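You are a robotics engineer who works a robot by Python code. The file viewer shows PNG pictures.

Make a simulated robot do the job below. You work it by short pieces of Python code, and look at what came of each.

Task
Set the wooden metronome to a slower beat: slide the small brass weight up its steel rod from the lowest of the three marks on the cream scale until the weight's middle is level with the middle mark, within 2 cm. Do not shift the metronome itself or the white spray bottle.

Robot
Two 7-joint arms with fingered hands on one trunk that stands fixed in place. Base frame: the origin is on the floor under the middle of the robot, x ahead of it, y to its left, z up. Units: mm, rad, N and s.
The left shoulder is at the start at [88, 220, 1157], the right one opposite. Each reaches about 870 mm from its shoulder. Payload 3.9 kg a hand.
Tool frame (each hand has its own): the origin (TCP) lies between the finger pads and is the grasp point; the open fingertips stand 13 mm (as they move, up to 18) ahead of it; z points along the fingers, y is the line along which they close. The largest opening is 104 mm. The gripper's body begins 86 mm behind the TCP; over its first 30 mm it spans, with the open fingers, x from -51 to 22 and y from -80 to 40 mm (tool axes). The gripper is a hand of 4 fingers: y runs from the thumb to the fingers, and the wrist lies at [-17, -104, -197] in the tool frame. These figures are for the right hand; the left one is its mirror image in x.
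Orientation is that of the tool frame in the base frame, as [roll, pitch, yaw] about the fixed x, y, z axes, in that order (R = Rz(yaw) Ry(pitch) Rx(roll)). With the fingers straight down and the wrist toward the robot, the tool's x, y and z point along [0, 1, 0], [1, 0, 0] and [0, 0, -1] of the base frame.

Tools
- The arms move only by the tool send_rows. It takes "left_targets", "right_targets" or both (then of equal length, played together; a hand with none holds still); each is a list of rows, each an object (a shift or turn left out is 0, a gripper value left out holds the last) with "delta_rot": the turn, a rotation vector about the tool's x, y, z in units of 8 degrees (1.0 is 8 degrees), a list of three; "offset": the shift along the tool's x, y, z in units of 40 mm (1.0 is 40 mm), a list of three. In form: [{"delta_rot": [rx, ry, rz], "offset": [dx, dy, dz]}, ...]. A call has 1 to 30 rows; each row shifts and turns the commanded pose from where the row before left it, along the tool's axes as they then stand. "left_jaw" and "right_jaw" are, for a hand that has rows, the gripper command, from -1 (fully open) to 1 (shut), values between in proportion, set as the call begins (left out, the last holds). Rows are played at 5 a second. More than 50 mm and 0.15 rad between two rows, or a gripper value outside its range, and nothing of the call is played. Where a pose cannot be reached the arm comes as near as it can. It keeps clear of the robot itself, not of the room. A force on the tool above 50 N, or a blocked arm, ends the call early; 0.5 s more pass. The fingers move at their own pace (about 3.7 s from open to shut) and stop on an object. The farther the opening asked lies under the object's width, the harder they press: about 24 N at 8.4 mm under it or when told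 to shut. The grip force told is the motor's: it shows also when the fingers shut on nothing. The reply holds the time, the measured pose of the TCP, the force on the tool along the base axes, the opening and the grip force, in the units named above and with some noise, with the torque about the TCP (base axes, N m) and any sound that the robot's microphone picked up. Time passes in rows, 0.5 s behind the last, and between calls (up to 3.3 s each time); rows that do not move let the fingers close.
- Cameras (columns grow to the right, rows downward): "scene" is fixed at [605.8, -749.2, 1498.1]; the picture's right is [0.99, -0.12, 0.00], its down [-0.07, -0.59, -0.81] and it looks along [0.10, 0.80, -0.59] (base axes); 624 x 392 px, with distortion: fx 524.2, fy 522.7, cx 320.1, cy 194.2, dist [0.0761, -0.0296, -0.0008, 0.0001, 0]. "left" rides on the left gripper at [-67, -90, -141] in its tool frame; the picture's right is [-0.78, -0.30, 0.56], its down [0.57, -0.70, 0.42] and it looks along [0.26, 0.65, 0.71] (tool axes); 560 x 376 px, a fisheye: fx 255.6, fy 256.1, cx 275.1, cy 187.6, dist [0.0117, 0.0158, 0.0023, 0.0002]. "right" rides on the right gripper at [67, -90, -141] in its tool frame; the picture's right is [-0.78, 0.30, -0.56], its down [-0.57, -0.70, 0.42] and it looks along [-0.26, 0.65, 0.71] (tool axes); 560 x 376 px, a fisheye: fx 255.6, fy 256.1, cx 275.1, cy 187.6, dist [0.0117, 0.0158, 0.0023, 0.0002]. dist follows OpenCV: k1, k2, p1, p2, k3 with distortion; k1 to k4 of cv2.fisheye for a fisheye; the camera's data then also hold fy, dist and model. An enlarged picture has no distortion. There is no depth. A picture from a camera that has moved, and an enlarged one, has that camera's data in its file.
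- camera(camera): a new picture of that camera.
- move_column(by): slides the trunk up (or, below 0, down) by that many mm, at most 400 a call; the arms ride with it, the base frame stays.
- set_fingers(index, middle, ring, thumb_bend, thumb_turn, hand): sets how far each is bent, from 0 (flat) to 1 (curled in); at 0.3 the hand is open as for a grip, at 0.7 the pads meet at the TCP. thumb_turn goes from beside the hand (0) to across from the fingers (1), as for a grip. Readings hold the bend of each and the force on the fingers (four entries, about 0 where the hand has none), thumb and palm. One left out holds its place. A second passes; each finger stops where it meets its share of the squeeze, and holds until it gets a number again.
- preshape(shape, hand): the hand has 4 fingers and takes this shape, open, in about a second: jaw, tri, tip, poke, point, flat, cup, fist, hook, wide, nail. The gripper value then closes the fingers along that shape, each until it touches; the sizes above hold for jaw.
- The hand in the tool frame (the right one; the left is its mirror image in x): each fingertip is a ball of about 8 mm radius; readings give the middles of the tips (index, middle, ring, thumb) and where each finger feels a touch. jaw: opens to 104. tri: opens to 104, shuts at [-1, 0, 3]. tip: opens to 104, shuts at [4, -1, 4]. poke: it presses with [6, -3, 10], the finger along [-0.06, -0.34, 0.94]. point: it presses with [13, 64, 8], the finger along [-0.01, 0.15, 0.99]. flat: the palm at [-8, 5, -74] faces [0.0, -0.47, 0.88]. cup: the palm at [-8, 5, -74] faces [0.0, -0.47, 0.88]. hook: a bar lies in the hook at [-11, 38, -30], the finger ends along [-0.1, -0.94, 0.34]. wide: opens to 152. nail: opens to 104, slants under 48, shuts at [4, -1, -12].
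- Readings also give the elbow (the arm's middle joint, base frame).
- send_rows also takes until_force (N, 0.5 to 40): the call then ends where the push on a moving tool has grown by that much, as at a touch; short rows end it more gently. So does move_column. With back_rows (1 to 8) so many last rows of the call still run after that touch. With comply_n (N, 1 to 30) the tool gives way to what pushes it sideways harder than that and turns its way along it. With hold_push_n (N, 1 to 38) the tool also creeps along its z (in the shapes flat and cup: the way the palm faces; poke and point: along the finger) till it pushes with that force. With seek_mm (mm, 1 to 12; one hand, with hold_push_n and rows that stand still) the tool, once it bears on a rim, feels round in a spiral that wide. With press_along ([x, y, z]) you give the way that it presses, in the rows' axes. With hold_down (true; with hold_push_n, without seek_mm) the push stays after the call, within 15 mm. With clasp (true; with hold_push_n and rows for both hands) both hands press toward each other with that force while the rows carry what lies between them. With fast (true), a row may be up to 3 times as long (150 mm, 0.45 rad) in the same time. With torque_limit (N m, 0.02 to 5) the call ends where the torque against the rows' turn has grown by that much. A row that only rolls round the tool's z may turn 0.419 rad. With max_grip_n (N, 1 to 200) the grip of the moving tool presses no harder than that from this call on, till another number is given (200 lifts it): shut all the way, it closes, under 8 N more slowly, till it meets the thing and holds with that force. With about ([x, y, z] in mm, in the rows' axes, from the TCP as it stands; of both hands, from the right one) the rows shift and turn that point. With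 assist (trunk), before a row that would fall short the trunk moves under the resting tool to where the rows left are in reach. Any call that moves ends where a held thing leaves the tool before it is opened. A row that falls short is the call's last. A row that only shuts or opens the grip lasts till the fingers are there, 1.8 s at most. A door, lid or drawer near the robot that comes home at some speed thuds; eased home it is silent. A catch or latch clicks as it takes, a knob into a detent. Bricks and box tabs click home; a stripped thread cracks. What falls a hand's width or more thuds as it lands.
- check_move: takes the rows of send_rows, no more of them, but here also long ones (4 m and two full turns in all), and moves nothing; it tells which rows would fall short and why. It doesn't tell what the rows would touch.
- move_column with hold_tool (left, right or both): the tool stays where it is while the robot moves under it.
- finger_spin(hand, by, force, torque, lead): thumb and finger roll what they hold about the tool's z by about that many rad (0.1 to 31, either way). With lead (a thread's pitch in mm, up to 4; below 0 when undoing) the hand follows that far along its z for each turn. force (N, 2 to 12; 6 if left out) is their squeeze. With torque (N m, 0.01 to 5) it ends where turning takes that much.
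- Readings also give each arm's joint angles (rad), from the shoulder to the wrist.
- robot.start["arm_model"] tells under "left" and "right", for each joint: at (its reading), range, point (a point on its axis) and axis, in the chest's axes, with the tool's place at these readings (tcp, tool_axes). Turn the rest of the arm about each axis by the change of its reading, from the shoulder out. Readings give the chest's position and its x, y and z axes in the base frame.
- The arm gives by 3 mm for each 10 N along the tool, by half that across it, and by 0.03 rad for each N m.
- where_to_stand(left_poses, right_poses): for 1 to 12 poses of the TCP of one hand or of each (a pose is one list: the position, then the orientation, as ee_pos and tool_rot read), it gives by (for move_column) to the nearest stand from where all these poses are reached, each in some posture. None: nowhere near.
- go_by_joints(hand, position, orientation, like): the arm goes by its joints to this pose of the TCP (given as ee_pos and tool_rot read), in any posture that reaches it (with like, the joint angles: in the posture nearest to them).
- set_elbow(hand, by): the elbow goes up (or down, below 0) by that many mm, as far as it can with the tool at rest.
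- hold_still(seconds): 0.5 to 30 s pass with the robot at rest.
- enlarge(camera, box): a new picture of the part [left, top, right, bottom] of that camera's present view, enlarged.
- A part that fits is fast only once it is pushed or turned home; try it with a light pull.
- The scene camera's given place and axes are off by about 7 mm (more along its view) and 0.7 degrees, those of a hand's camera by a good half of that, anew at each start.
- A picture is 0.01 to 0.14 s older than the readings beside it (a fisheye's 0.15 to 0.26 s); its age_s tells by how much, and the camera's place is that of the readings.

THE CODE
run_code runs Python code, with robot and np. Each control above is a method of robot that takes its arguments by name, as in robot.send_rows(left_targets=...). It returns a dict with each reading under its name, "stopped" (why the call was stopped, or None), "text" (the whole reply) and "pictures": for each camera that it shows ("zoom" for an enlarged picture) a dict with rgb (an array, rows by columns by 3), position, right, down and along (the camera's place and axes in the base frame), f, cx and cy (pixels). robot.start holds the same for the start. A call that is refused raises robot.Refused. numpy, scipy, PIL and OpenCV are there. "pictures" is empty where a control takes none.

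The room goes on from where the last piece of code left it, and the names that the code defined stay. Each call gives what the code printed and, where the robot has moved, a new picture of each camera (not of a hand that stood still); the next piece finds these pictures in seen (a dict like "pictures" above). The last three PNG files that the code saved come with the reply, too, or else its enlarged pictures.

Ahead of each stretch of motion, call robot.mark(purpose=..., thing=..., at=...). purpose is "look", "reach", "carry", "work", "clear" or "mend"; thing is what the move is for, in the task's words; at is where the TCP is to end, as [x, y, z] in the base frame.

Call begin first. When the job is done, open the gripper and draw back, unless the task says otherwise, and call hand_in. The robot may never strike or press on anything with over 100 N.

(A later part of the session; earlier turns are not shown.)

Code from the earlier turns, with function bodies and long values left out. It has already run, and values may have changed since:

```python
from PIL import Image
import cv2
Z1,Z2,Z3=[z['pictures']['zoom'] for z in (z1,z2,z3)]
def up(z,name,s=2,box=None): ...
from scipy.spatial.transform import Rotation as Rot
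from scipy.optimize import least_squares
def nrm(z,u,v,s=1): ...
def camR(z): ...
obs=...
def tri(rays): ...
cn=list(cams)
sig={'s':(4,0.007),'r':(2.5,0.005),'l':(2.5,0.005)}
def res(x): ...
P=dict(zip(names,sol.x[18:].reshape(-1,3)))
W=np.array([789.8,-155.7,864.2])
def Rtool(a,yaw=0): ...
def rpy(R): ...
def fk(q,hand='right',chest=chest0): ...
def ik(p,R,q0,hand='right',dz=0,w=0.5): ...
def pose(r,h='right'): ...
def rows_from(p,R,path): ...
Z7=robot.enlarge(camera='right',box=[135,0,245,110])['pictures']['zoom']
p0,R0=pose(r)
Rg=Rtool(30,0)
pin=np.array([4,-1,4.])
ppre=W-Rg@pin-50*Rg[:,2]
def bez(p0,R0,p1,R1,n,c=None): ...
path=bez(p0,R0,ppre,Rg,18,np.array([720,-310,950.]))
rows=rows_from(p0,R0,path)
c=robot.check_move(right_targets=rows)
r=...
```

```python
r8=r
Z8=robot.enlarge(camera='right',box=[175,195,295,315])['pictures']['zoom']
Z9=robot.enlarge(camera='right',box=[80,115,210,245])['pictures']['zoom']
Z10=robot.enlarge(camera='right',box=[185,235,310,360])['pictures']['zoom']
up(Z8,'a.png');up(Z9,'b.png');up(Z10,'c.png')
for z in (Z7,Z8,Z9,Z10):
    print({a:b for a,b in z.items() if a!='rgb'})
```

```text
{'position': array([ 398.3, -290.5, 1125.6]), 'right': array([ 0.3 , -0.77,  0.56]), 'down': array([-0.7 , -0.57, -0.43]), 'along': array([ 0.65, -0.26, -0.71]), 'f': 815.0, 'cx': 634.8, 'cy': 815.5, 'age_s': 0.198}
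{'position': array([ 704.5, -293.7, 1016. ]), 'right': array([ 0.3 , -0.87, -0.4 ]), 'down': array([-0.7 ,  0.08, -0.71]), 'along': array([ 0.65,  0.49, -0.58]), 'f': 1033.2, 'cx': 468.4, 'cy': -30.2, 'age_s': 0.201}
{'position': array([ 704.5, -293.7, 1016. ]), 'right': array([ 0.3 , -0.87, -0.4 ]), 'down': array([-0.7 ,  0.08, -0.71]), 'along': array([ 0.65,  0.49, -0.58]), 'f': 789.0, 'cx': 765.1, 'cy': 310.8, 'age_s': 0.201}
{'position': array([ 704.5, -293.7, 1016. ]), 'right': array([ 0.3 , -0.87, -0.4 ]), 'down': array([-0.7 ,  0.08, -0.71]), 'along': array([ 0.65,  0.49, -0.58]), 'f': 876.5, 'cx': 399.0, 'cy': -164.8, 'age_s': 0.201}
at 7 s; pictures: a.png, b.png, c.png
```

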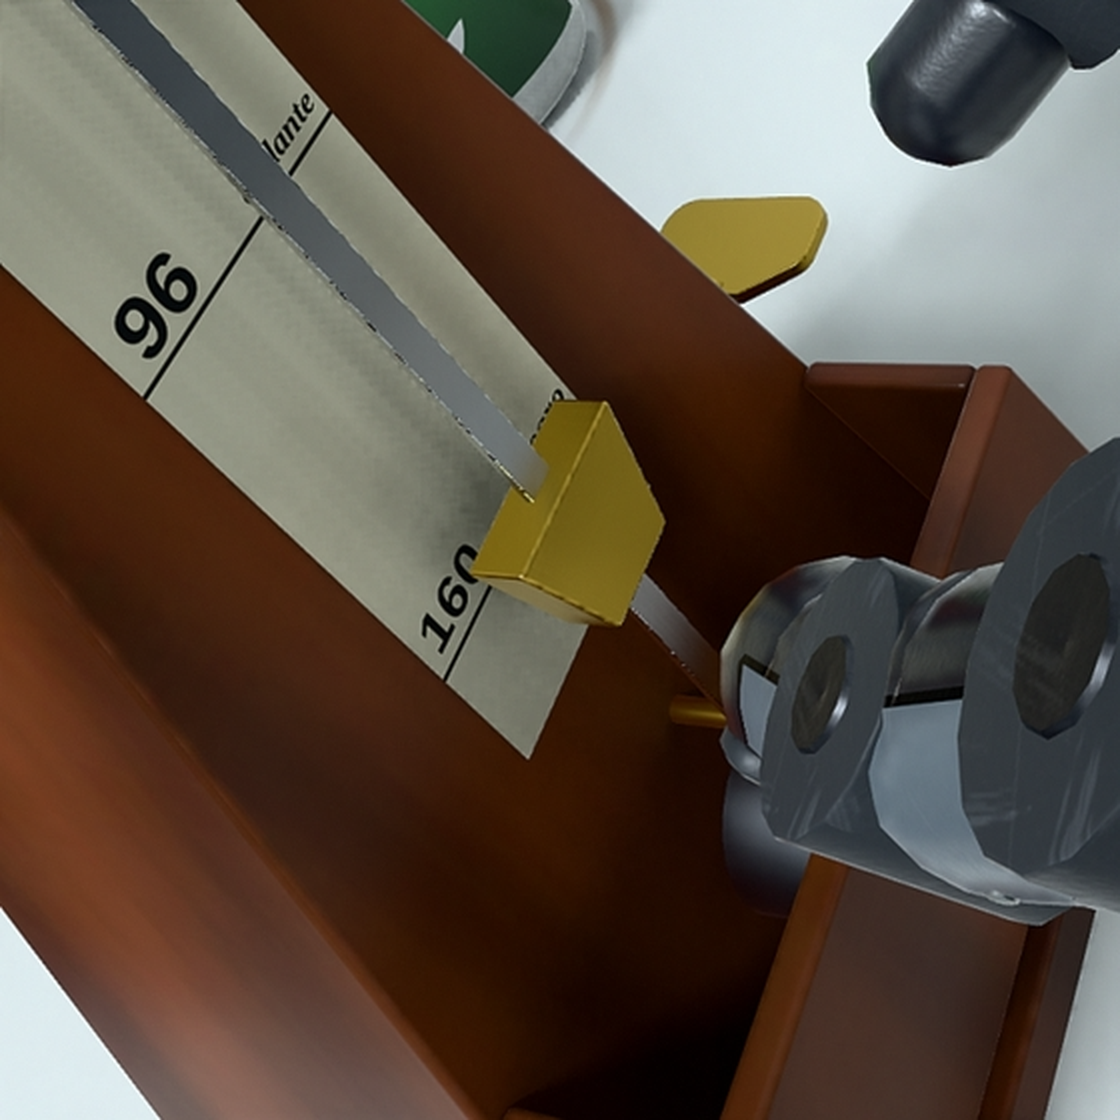

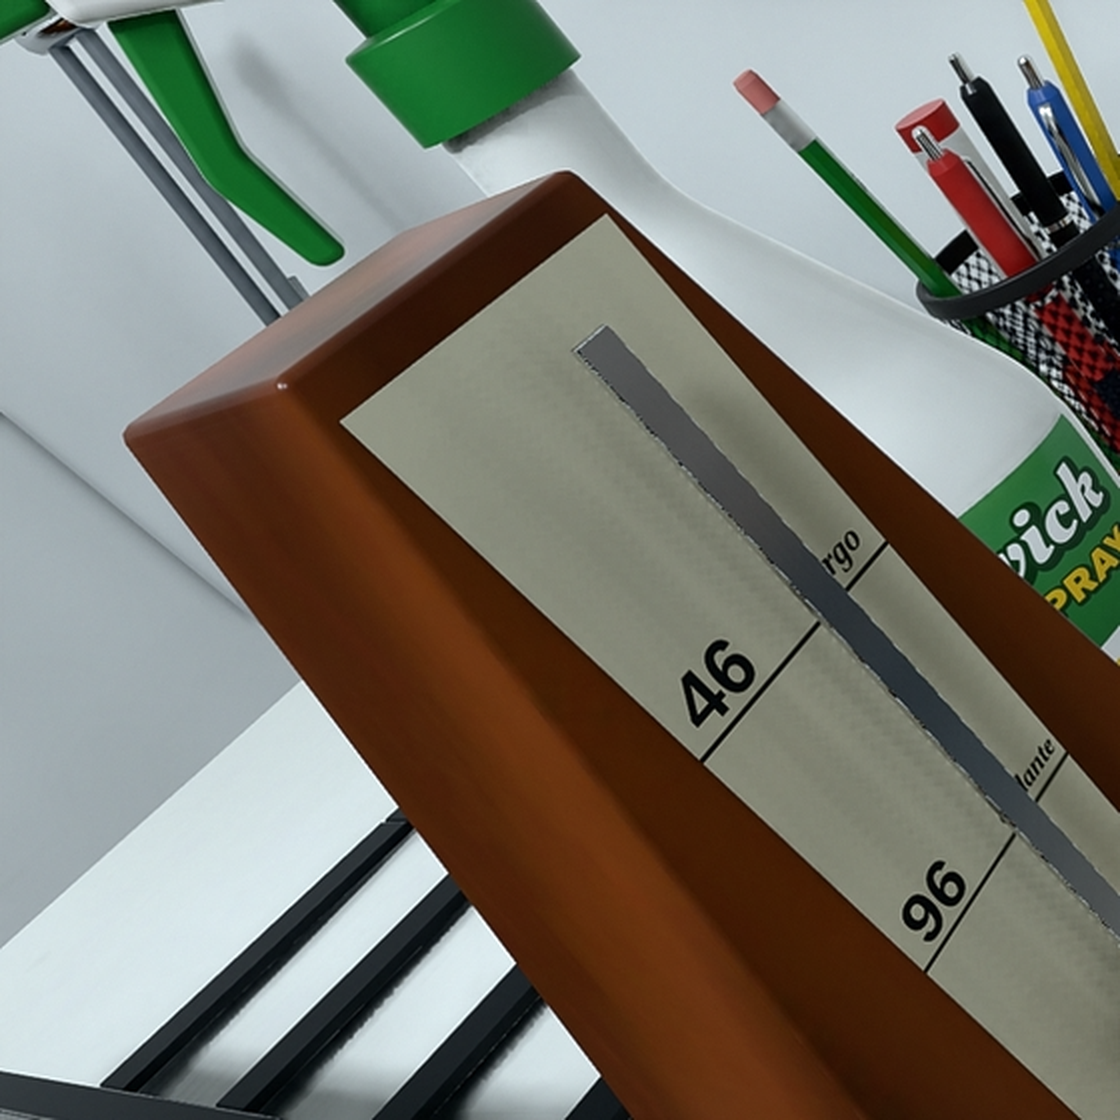

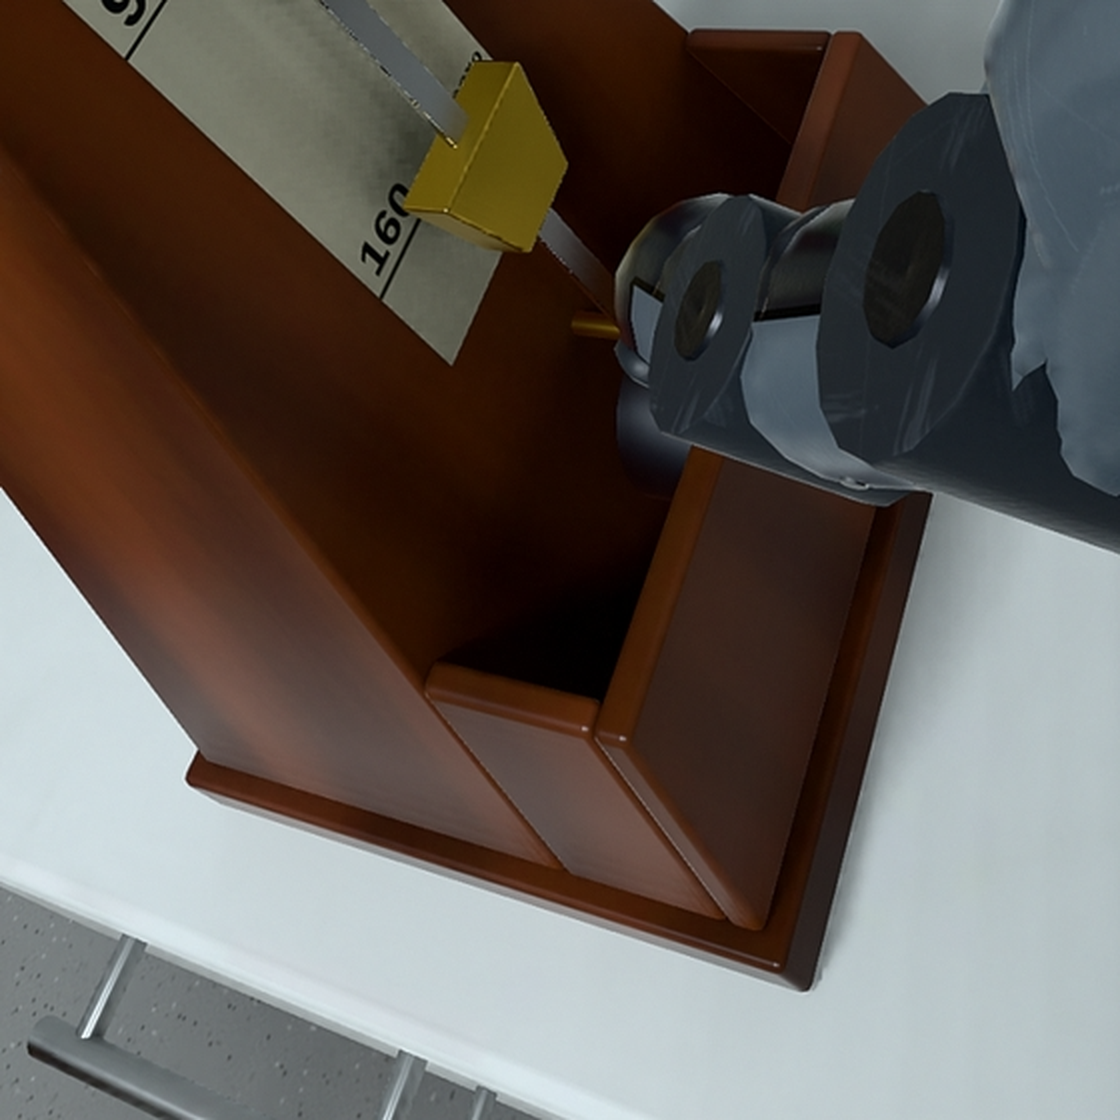

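```python
Z11=robot.enlarge(camera='scene',box=[350,255,450,318])['pictures']['zoom']
Z12=robot.enlarge(camera='left',box=[340,0,480,140])['pictures']['zoom']
up(Z7,'a.png');up(Z11,'b.png');up(Z12,'c.png')
```

```text
at 7 s; pictures: a.png, b.png, c.png
```

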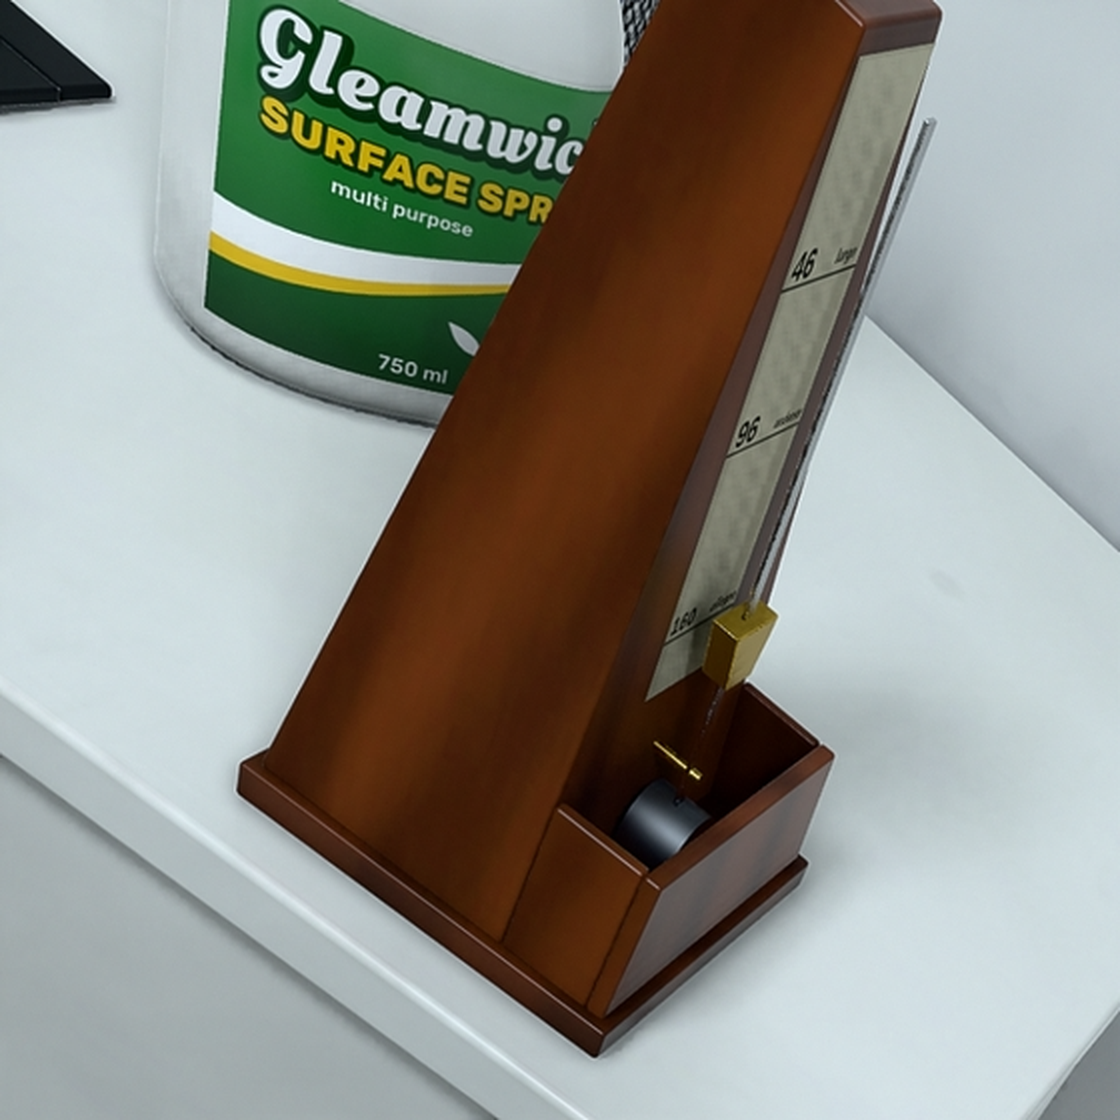

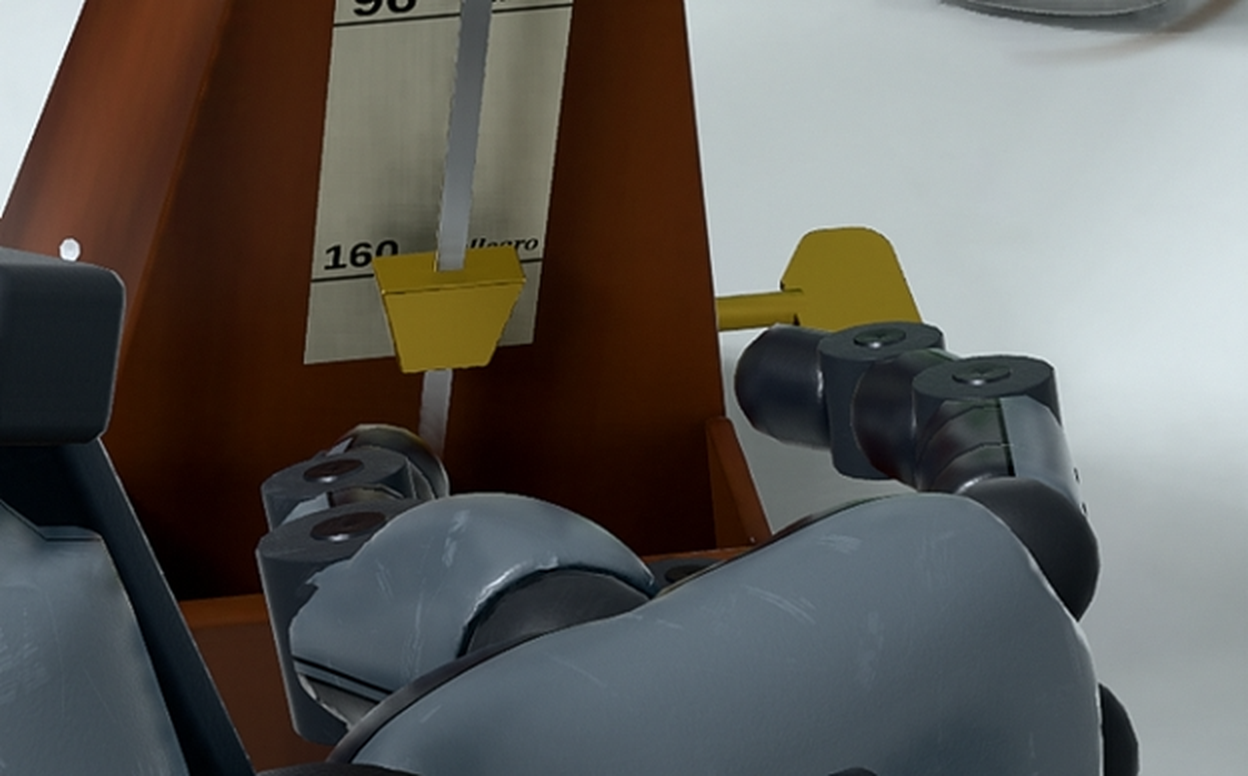

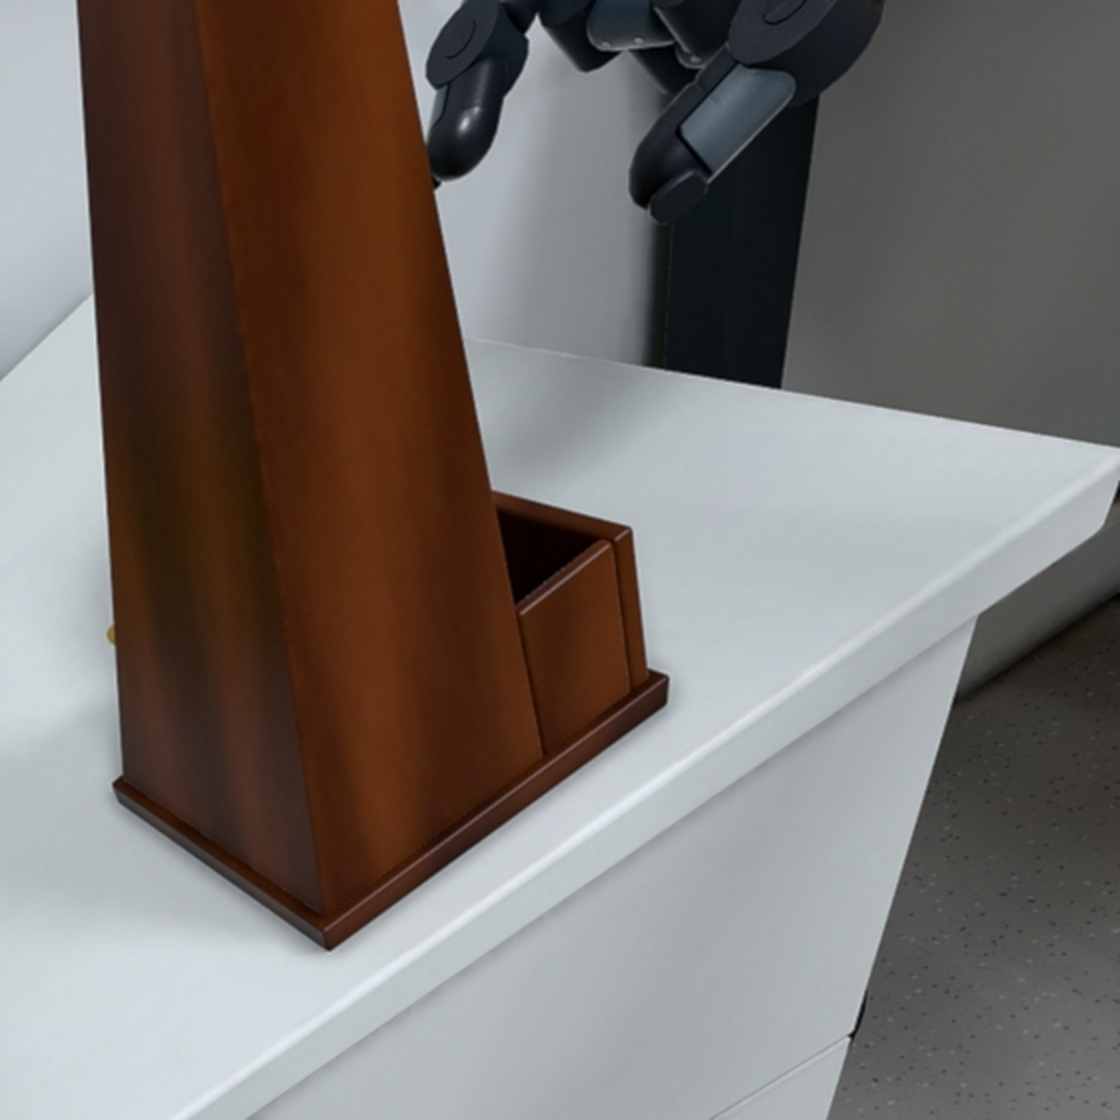

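```python
views={'s':('s',Z1),'r':('r',Z2),'l':('l',Z3),'r2':('r',Z7),'r3':('r',Z8),'l2':('l',Z12)}
obs2={k:list(v) for k,v in obs.items()}
def add(v,z,d,s=2):
    for k,(a,b) in d.items(): obs2.setdefault(k,[]).append((v,nrm(z,a,b,s)))
add('r3',Z8,{'96l':(146,399),'96r':(330,111),'160l':(445,680),'sbl':(529,759),'wtfl':(521,577),'wtfr':(607,401),'wtbl':(471,575),'wbfl':(620,626),'wbfr':(666,521),'boxfr':(1008,367)})
add('r3',Z9,{'stl':(340,422),'str':(607,213),'46l':(702,762),'46r':(888,543),'rodtop':(590,338),'tfl':(280,384),'tfr':(570,168),'tbl':(122,435)})
add('r3',Z10,{'boxfl':(624,741),'bfl':(780,969),'bbl':(186,781)})
add('r2',Z7,{'stl':(860,56),'str':(934,43),'46l':(782,292),'46r':(855,267),'96l':(727,457),'96r':(801,424),'160l':(664,644),'sbl':(645,702),'rodtop':(929,120),'wtfl':(741,642),'wtfr':(778,617),'wtbl':(713,622),'wbfl':(726,688),'boxfl':(662,885),'boxfr':(835,755),'bfl':(603,1036),'bbl':(240,764),'bfr':(809,862),'piv':(700,776)})
add('l2',Z12,{'bfl':(669,677),'bbl':(329,932),'boxfl':(632,529)})
p8,R8=pose(r8)
tips8=[p8+R8@np.array(t) for t in r8['right_fingertips']]
known=[('r3',nrm(Z8,948,87,2),tips8[0],0.003),('r3',nrm(Z8,828,665,2),tips8[3],0.008),
       ('s',nrm(Z11,792,382,2),tips8[0],0.001),('s',nrm(Z11,387,487,2),tips8[3],0.0012),
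       ('l2',nrm(Z12,460,148,2),tips8[0],0.002),('l2',nrm(Z12,665,180,2),tips8[3],0.003)]
def bundle(obs2,known,views,Pinit,fixed=('s','r3')):
    names=list(obs2);vn=[v for v in views if v not in fixed];n0=18+6*len(vn)
    def getC(x):
        C={}
        for v,(c,z) in views.items():
            d=x[6*cn.index(c):][:6];R=camR(z);p=z['position']+R@d[:3];R=R@Rot.from_rotvec(d[3:]).as_matrix()
            if v in vn:
                e=x[18+6*vn.index(v):][:6];p=p+e[:3];R=Rot.from_rotvec(e[3:]).as_matrix()@R
            C[v]=(p,R)
        return C
    def res(x):
        r=[]
        for i,c in enumerate(cn):
            d=x[6*i:6*i+6];r+=list(d[:3]/sig[c][0])+list(d[3:]/sig[c][1])
        for i in range(len(vn)):
            e=x[18+6*i:][:6];r+=list(e[:3]/0.8)+list(e[3:]/0.002)
        C=getC(x);P=dict(zip(names,x[n0:].reshape(-1,3)))
        for k in names:
            soft=k[0] in 'tbp'
            for c,n in obs2[k]:
                q=C[c][1].T@(P[k]-C[c][0]);d=np.linalg.norm(q)
                r+=list((q/d-n/np.linalg.norm(n))/np.hypot(0.0005,(0.7 if soft else 0.15)/d))
        for c,n,X,s in known:
            q=C[c][1].T@(X-C[c][0]);r+=list((q/np.linalg.norm(q)-n/np.linalg.norm(n))/s)
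        for a,b in [('tfl','tbl'),('tfl','tfr'),('tbl','tbr'),('bfl','bbl'),('bfl','bfr'),('boxfl','boxfr')]:
            r.append((P[a][2]-P[b][2])/0.7)
        return np.array(r)
    sol=least_squares(res,np.r_[np.zeros(n0),np.concatenate([Pinit[k] for k in names])],x_scale='jac')
    print(sol.cost);print(sol.x[:n0].reshape(-1,6)*[1,1,1,57.3,57.3,57.3])
    cov=np.linalg.inv(sol.jac.T@sol.jac); i=n0+3*names.index('wtfl'); print('sd',np.sqrt(np.diag(cov)[i:i+3]))
    return dict(zip(names,sol.x[n0:].reshape(-1,3))),getC(sol.x),sol.x
P2,C2,x2=bundle(obs2,known,views,P)
for k in P2: print(k,P2[k])
for c,n,X,s in known:
    q=C2[c][1].T@(X-C2[c][0]);print(c,(q/np.linalg.norm(q)-n/np.linalg.norm(n))*np.linalg.norm(q))
print(tips8)
```

```text
35.520520006206965
[[ 1.32  1.78 -0.3  -0.23 -0.11  0.24]
 [-3.53  0.94  0.2  -0.09 -0.08 -0.11]
 [-2.13 -1.1  -8.97  0.17  0.4   0.09]
 [-0.26  0.06  0.72  0.01 -0.02  0.01]
 [-0.36  0.1   0.54 -0.03  0.04 -0.01]
 [ 1.67  0.01 -0.58  0.11 -0.06 -0.11]
 [-0.1  -0.24  0.28 -0.02 -0.02 -0.05]]
sd [0.58 0.62 0.74]
tfl [ 767.62 -143.95  995.8 ]
tbl [ 767.35 -114.96  995.8 ]
tbr [ 800.45 -114.82  995.91]
tfr [ 800.69 -144.08  995.72]
stl [ 768.16 -144.89  991.39]
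str [ 800.26 -144.46  991.16]
46l [ 767.81 -145.3   949.65]
46r [ 799.59 -145.18  949.41]
96l [ 767.49 -145.66  914.9 ]
96r [ 798.88 -146.02  915.32]
160l [ 767.19 -145.9   868.46]
sbl [ 767.05 -146.02  852.55]
rodtop [ 784.27 -154.3   986.24]
wtfl [ 773.21 -159.09  878.71]
wtfr [ 792.82 -158.59  877.93]
wtbl [ 773.43 -152.14  877.8 ]
wbfl [ 777.12 -158.83  863.06]
wbfr [ 788.84 -158.68  862.61]
piv [ 782.63 -158.66  833.63]
boxfl [ 737.52 -174.32  834.94]
boxfr [ 827.63 -174.11  834.89]
bfl [ 727.47 -177.26  792.97]
bbl [726.39 -79.58 792.91]
bfr [ 837.83 -177.41  793.18]
r3 [-0.42 -0.08  0.01]
r3 [ 0.69 -0.38  0.17]
s [-0.47 -0.14  0.11]
s [-0.36  0.17  0.01]
l2 [-0.01  0.34  0.36]
l2 [ 0.06 -1.62 -1.74]
[array([ 816.68, -196.41,  895.23]), array([ 787.83, -249.4 ,  903.  ]), array([ 784.77, -266.56,  889.3 ]), array([ 763.6 , -202.49,  889.08])]
at 7 s; pictures: none, as the robot has not moved
```

```python
Z13=robot.enlarge(camera='left',box=[390,0,450,50])['pictures']['zoom']
Z14=robot.enlarge(camera='right',box=[235,250,295,310])['pictures']['zoom']
Z15=robot.enlarge(camera='right',box=[255,165,315,225])['pictures']['zoom']
def proj(z,C,X,s=1):
    q=C[1].T@(X-C[0]);return (np.array([z['cx'],z['cy']])+z['f']*q[:2]/q[2]+.5)*s-.5
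def draw(z,C,name,tips,R):
    im=np.array(Image.fromarray(z['rgb']).resize((z['rgb'].shape[1]*2,z['rgb'].shape[0]*2),Image.LANCZOS))
    im=(255*(im/255.)**0.6).astype(np.uint8)
    for t in tips:
        c=proj(z,C,t,2);cv2.circle(im,tuple(int(v) for v in c),3,(255,0,0),-1)
        for rad,col in((8,(0,255,0)),(12,(255,255,0))):
            pts=np.array([proj(z,C,t+rad*(R[:,2]*np.cos(a)+R[:,1]*np.sin(a)),2) for a in np.radians(np.arange(-90,91,15))])
            cv2.polylines(im,[pts.astype(np.int32)],False,col,1)
            cv2.circle(im,tuple(int(v) for v in pts[6]),3,col,-1)
    Image.fromarray(im).save(name)
draw(Z13,C2['l2'],'a.png',[tips8[0],tips8[3]],R8)
draw(Z14,C2['r3'],'b.png',[tips8[3]],R8)
draw(Z15,C2['r3'],'c.png',[tips8[0]],R8)
X,e=tri([(C2['r3'][0],C2['r3'][1]@nrm(Z8,724,755,2)),(C2['l2'][0],C2['l2'][1]@nrm(Z12,655,215,2))])
print(R8.T@(X-tips8[3]),e)
```

```text
[ 2.15 -6.86  9.29] [np.float64(0.39484371847395816), np.float64(0.3948437184740372)]
at 7 s; pictures: a.png, b.png, c.png
```

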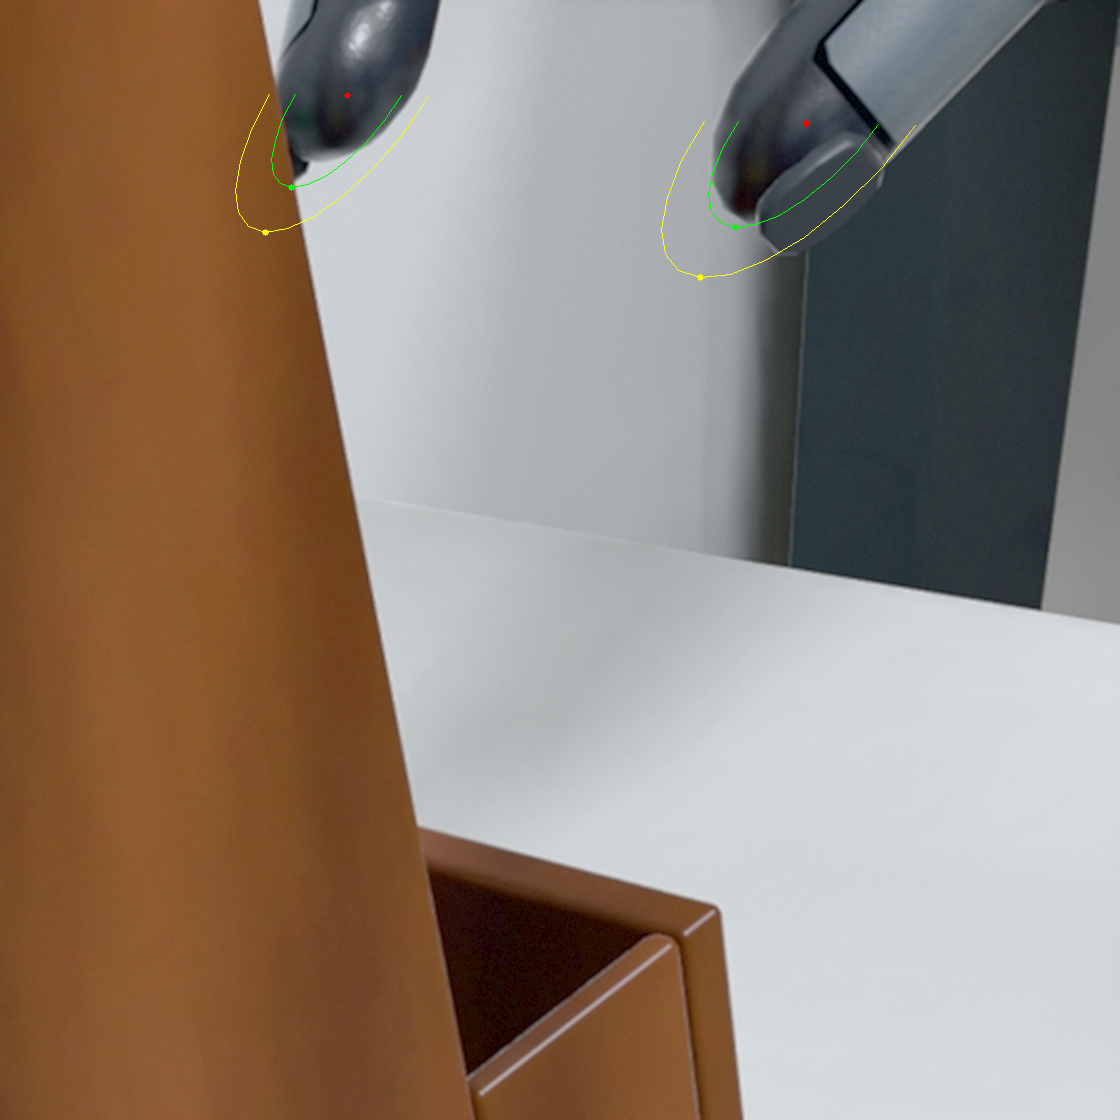

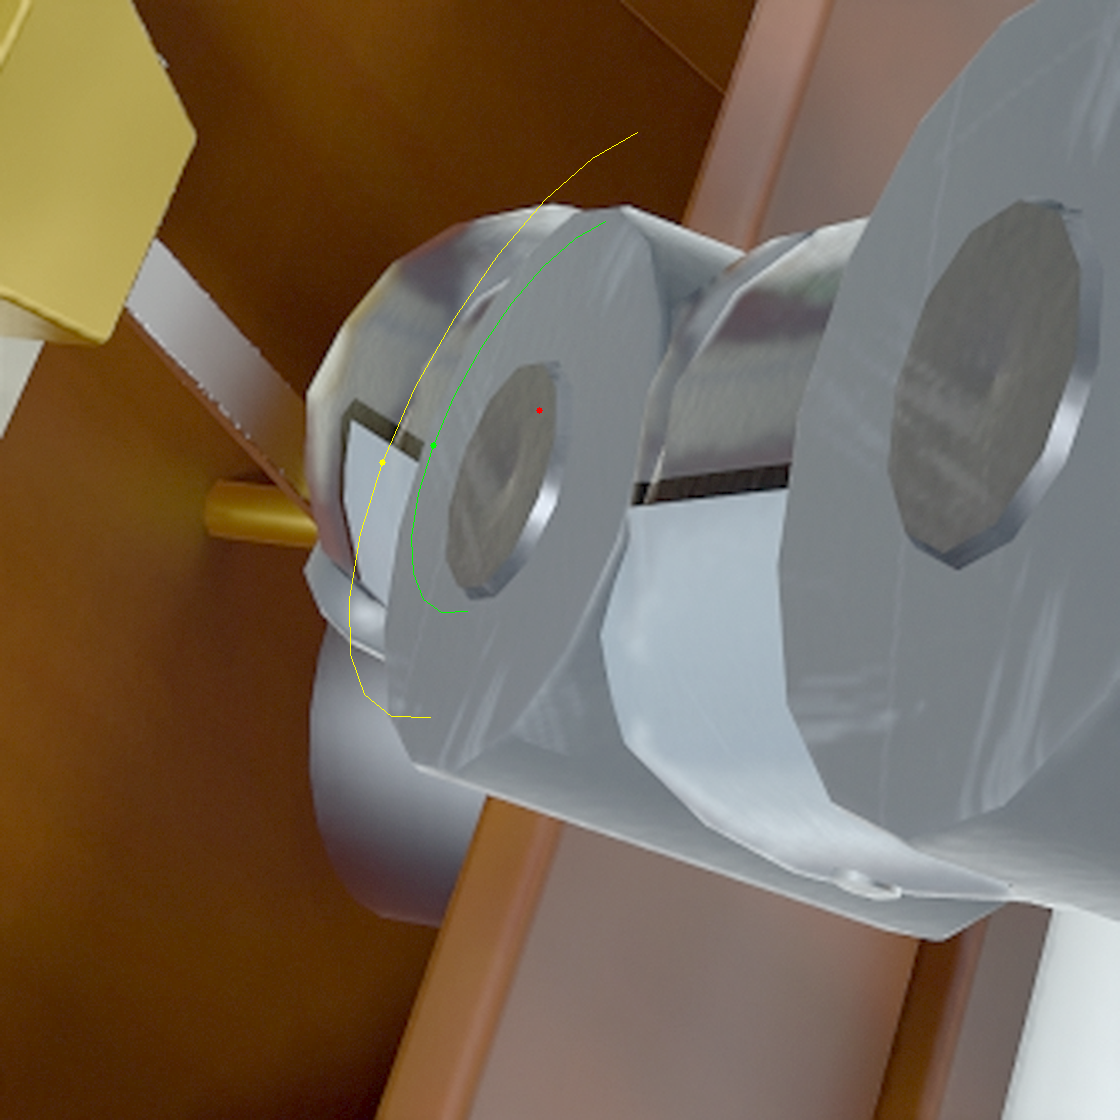

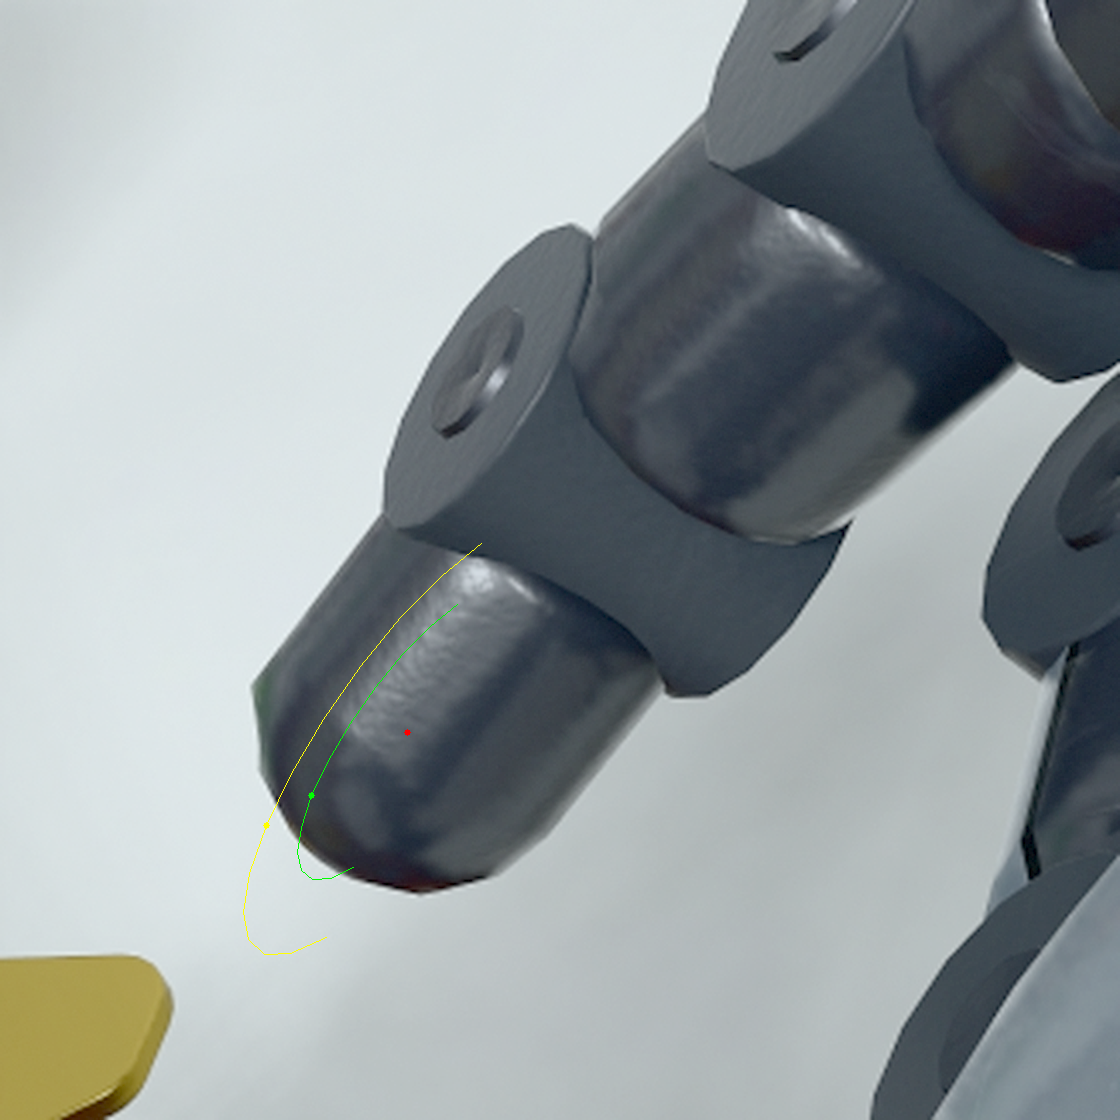

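```python
W=np.array([783.0,-155.5,870.5])
d=np.array([7.2,31,1.5]);d/=np.linalg.norm(d)
ax=np.cross(d,[0,1,0]);Ral=Rot.from_rotvec(ax/np.linalg.norm(ax)*np.arccos(d[1])).as_matrix()
Rg2=Rtool(35,0)@Ral
pin=np.array([4.4,-0.9,3.3])
G=np.array([783.0,-157.2,868.5])
pg=G-Rg2@pin
p0,R0=pose(r8)
path=bez(p0,R0,pg+[0,-3,1],Rg2,10)
rows=rows_from(p0,R0,path)
c=robot.check_move(right_targets=rows+rows_from(*path[-1],[(pg,Rg2),(pg+[0,0,48],Rg2)]));print(c['text'],pg)
if 'every row is in reach' in c['text']:
    robot.mark(purpose='reach',thing='small brass weight',at=[float(v) for v in pg])
    r=robot.send_rows(right_targets=rows,right_jaw=0.46,until_force=3)
    def show(r):
        print(r['stopped']);print('\n'.join(l for l in r['text'].split('\n') if not l.startswith('left_')))
        p,R=pose(r);print('tips',[p+R@np.array(r['right_fingertips'][i]) for i in (0,3)],'pinch',p+R@pin)
    show(r)
    r9=r
    Z16=robot.enlarge(camera='right',box=[215,190,335,310])['pictures']['zoom']
    Z17=robot.enlarge(camera='scene',box=[335,250,435,313])['pictures']['zoom']
    up(Z16,'a.png');up(Z17,'b.png')
```

```text
every row is in reach
right fingertips at the last pose, as now bent (base frame): [[811.0, -158.0, 914.0], [774.0, -205.0, 932.0], [767.0, -221.0, 922.0], [756.0, -155.0, 917.0]] [ 782.73 -162.48  866.74]
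None
time_s: 9.9
right_ee_pos: [782.5, -164.6, 866.3]
right_tool_rot: [-2.883, -0.922, 1.191]
right_wrist_force: [0.8, 0.1, -0.5]
right_moment: [-0.02, 0.02, -0.02]
right_finger_gap: 28.3
right_gripper_force: 0.1
right_shape: tip
right_bend: [0.6, 0.93, 0.95, 0.6, 1.0]
right_finger forces: [0.0, 0.0, 0.0, 0.1, 0.0, 0.0]
right_fingertips: [[9.0, 20.8, 4.1], [-10.2, -3.9, -46.1], [-30.6, -7.0, -54.2], [-0.2, -23.6, 3.5]]
right_joint angles: [0.962, 0.709, -0.464, 1.185, 1.335, -0.962, 0.871]
right_elbow: [325.1, -355.5, 918.8]
right joints allow a turn about the tool's z of: [1.047, -0.873]
trunk travel left (down, up): [-459.0, 481.0]
chest position: [0.6, 1.0, 1005.8]
chest axes: [[1.0, 0.0, -0.0003], [0.0, 1.0, 0.0], [0.0003, 0.0, 1.0]]
tips [array([ 804.96, -159.75,  867.86]), array([ 759.65, -157.88,  867.74])] pinch [ 782.77 -159.3   868.02]
at 10 s; pictures: scene, right, a.png, b.png
```

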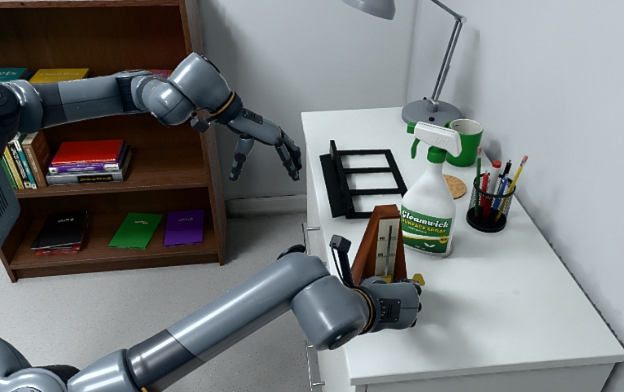

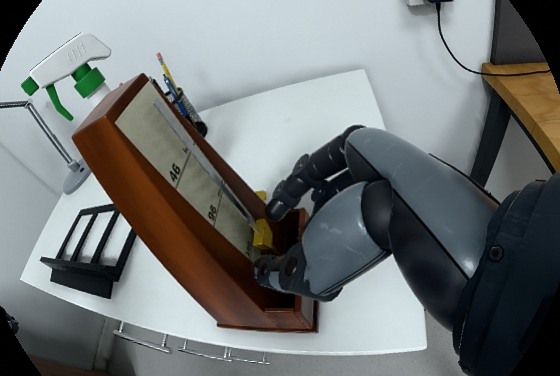

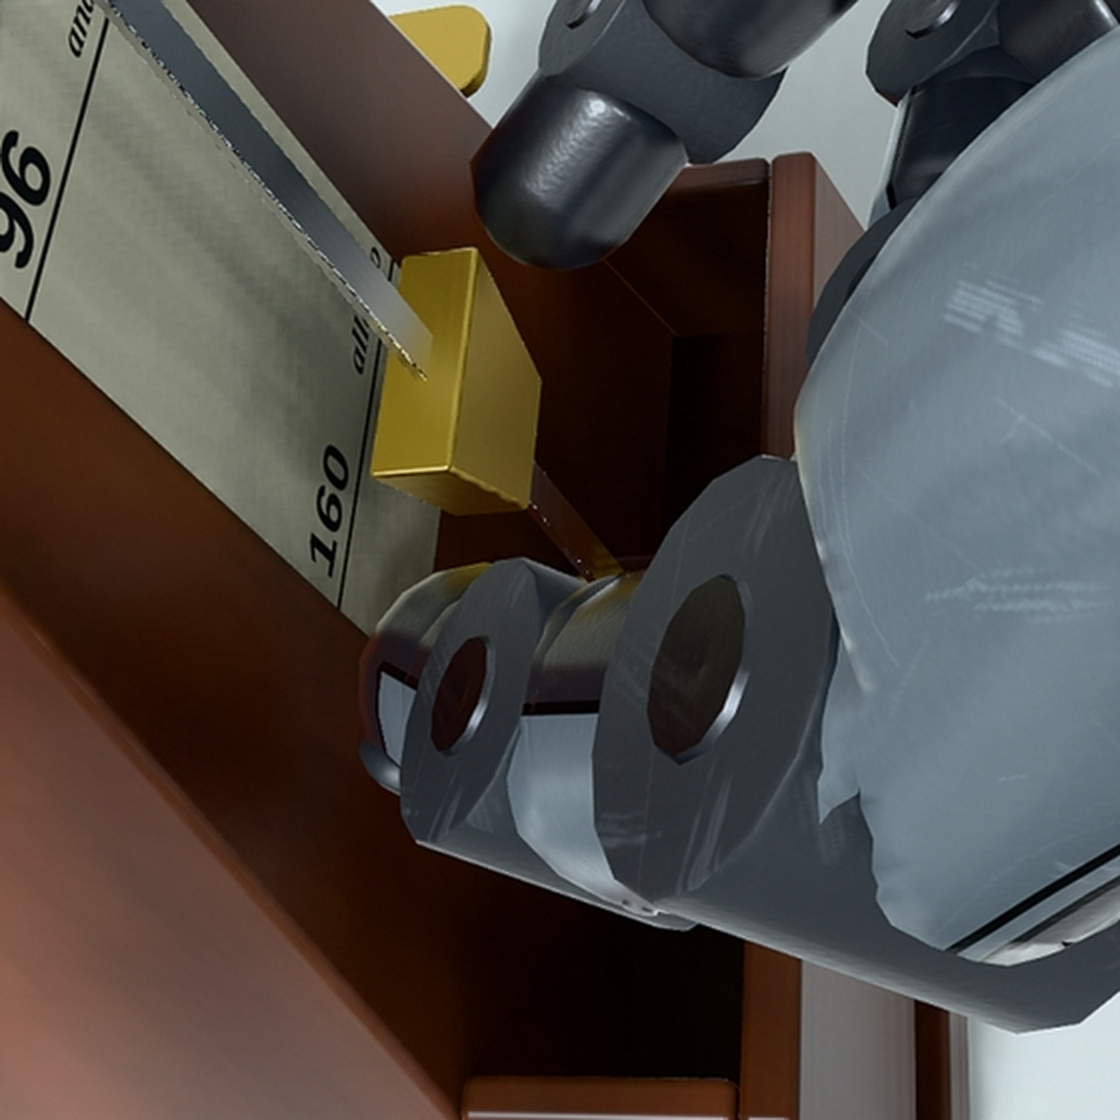

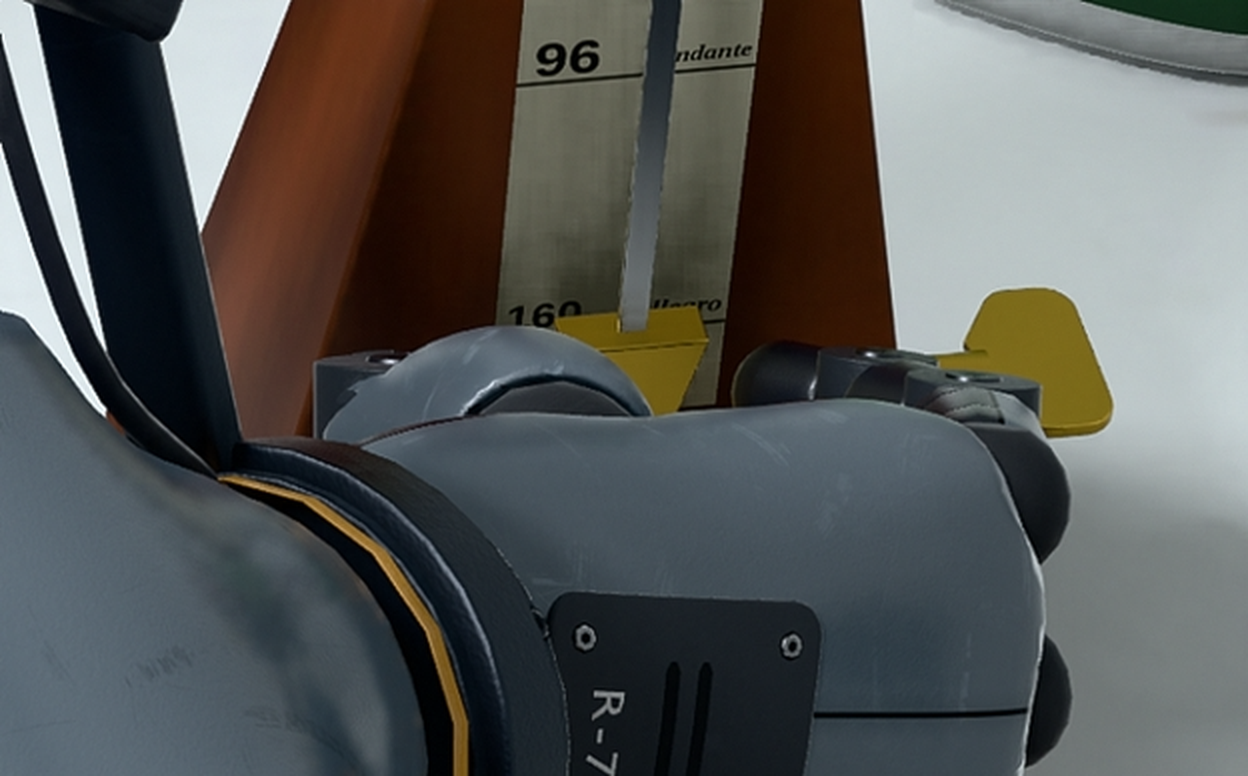

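```python
views['r4']=('r',Z16)
add('r4',Z16,{'96l':(26,320),'160l':(340,609),'wtfl':(449,472),'wtfr':(474,248),'wtbl':(371,477),'wbfl':(527,507),'wbfr':(542,381),'boxfr':(813,154)})
p9,R9=pose(r9);tips9=[p9+R9@np.array(t) for t in r9['right_fingertips']]
known2=known+[('r4',nrm(Z16,556,186,2),tips9[0],0.003),('s',nrm(Z17,788,396,2),tips9[0],0.001)]
P3,C3,x3=bundle(obs2,known2,views,P2,fixed=('s','r4'))
for k in ['96l','96r','160l','sbl','wtfl','wtfr','wtbl','wbfl','wbfr','rodtop','piv']: print(k,P3[k])
print(tips9[0],tips9[3])
```

```text
42.117900194994
[[ 1.66  2.25  0.82 -0.2  -0.14  0.16]
 [-1.91 -1.87  2.2  -0.14 -0.22 -0.27]
 [-1.77 -1.24 -8.5   0.16  0.4   0.05]
 [-0.56  0.17  0.17 -0.04  0.03  0.05]
 [-0.35  0.11  0.46 -0.02  0.04  0.  ]
 [ 0.9  -0.03 -0.52  0.07 -0.01 -0.06]
 [-2.59  0.9  -0.17 -0.06  0.06  0.15]
 [-0.07 -0.27  0.32 -0.02 -0.02 -0.05]]
sd [0.49 0.52 0.71]
96l [ 767.54 -145.43  914.95]
96r [ 798.81 -145.73  915.33]
160l [ 767.16 -145.92  868.63]
sbl [ 767.11 -145.85  852.65]
wtfl [ 773.25 -158.8   878.78]
wtfr [ 793.02 -158.03  877.85]
wtbl [ 773.56 -151.87  877.84]
wbfl [ 777.27 -158.59  863.12]
wbfr [ 788.84 -158.5   862.76]
rodtop [ 784.25 -154.07  986.12]
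piv [ 782.74 -158.35  833.68]
[ 804.96 -159.75  867.86] [ 759.65 -157.88  867.74]
at 10 s; pictures: none, as the robot has not moved
```

```python
p0,R0=pose(r9)
tgt=p0+[0.3,2.0,0.3]
rows=rows_from(p0,R0,[(p0+(tgt-p0)*s,R0) for s in (0.5,1,1,1,1,1,1,1)])
robot.mark(purpose='reach',thing='small brass weight',at=[float(v) for v in tgt])
r=robot.send_rows(right_targets=rows,right_jaw=1,max_grip_n=5)
show(r);r10=r
Z18=robot.enlarge(camera='right',box=[215,190,335,310])['pictures']['zoom']
Z19=robot.enlarge(camera='scene',box=[335,250,435,313])['pictures']['zoom']
up(Z18,'a.png');up(Z19,'b.png')
```

```text
None
time_s: 12.8
right_ee_pos: [782.8, -164.5, 866.2]
right_tool_rot: [-2.886, -0.923, 1.193]
right_wrist_force: [-0.8, -0.9, 0.1]
right_mean force: [-0.07, -1.11, -0.02]
right_moment: [0.01, 0.02, 0.0]
right_finger_gap: 11.7
right_gripper_force: 4.6
right_shape: tip
right_bend: [0.66, 0.98, 1.0, 0.65, 1.0]
right_finger forces: [3.5, 0.1, 0.1, 0.0, 3.1, 0.1]
right_fingertips: [[7.4, 13.0, 3.9], [-11.0, -3.0, -53.6], [-30.6, -6.6, -61.4], [0.2, -14.2, 3.0]]
right_touch: [[8.8, 6.8, 3.8], -, -, [3.6, -8.2, 4.6]]
right_joint angles: [0.962, 0.707, -0.464, 1.185, 1.333, -0.962, 0.871]
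right_elbow: [323.9, -356.1, 916.8]
right joints allow a turn about the tool's z of: [1.047, -0.873]
trunk travel left (down, up): [-459.0, 481.0]
chest position: [0.6, 0.8, 1005.8]
chest axes: [[1.0, -0.0001, -0.0003], [0.0001, 1.0, 0.0003], [0.0003, -0.0003, 1.0]]
tips [array([ 797.3 , -159.39,  867.84]), array([ 769.17, -159.55,  866.77])] pinch [ 783.07 -159.21  867.92]
at 13 s; pictures: scene, right, a.png, b.png
```

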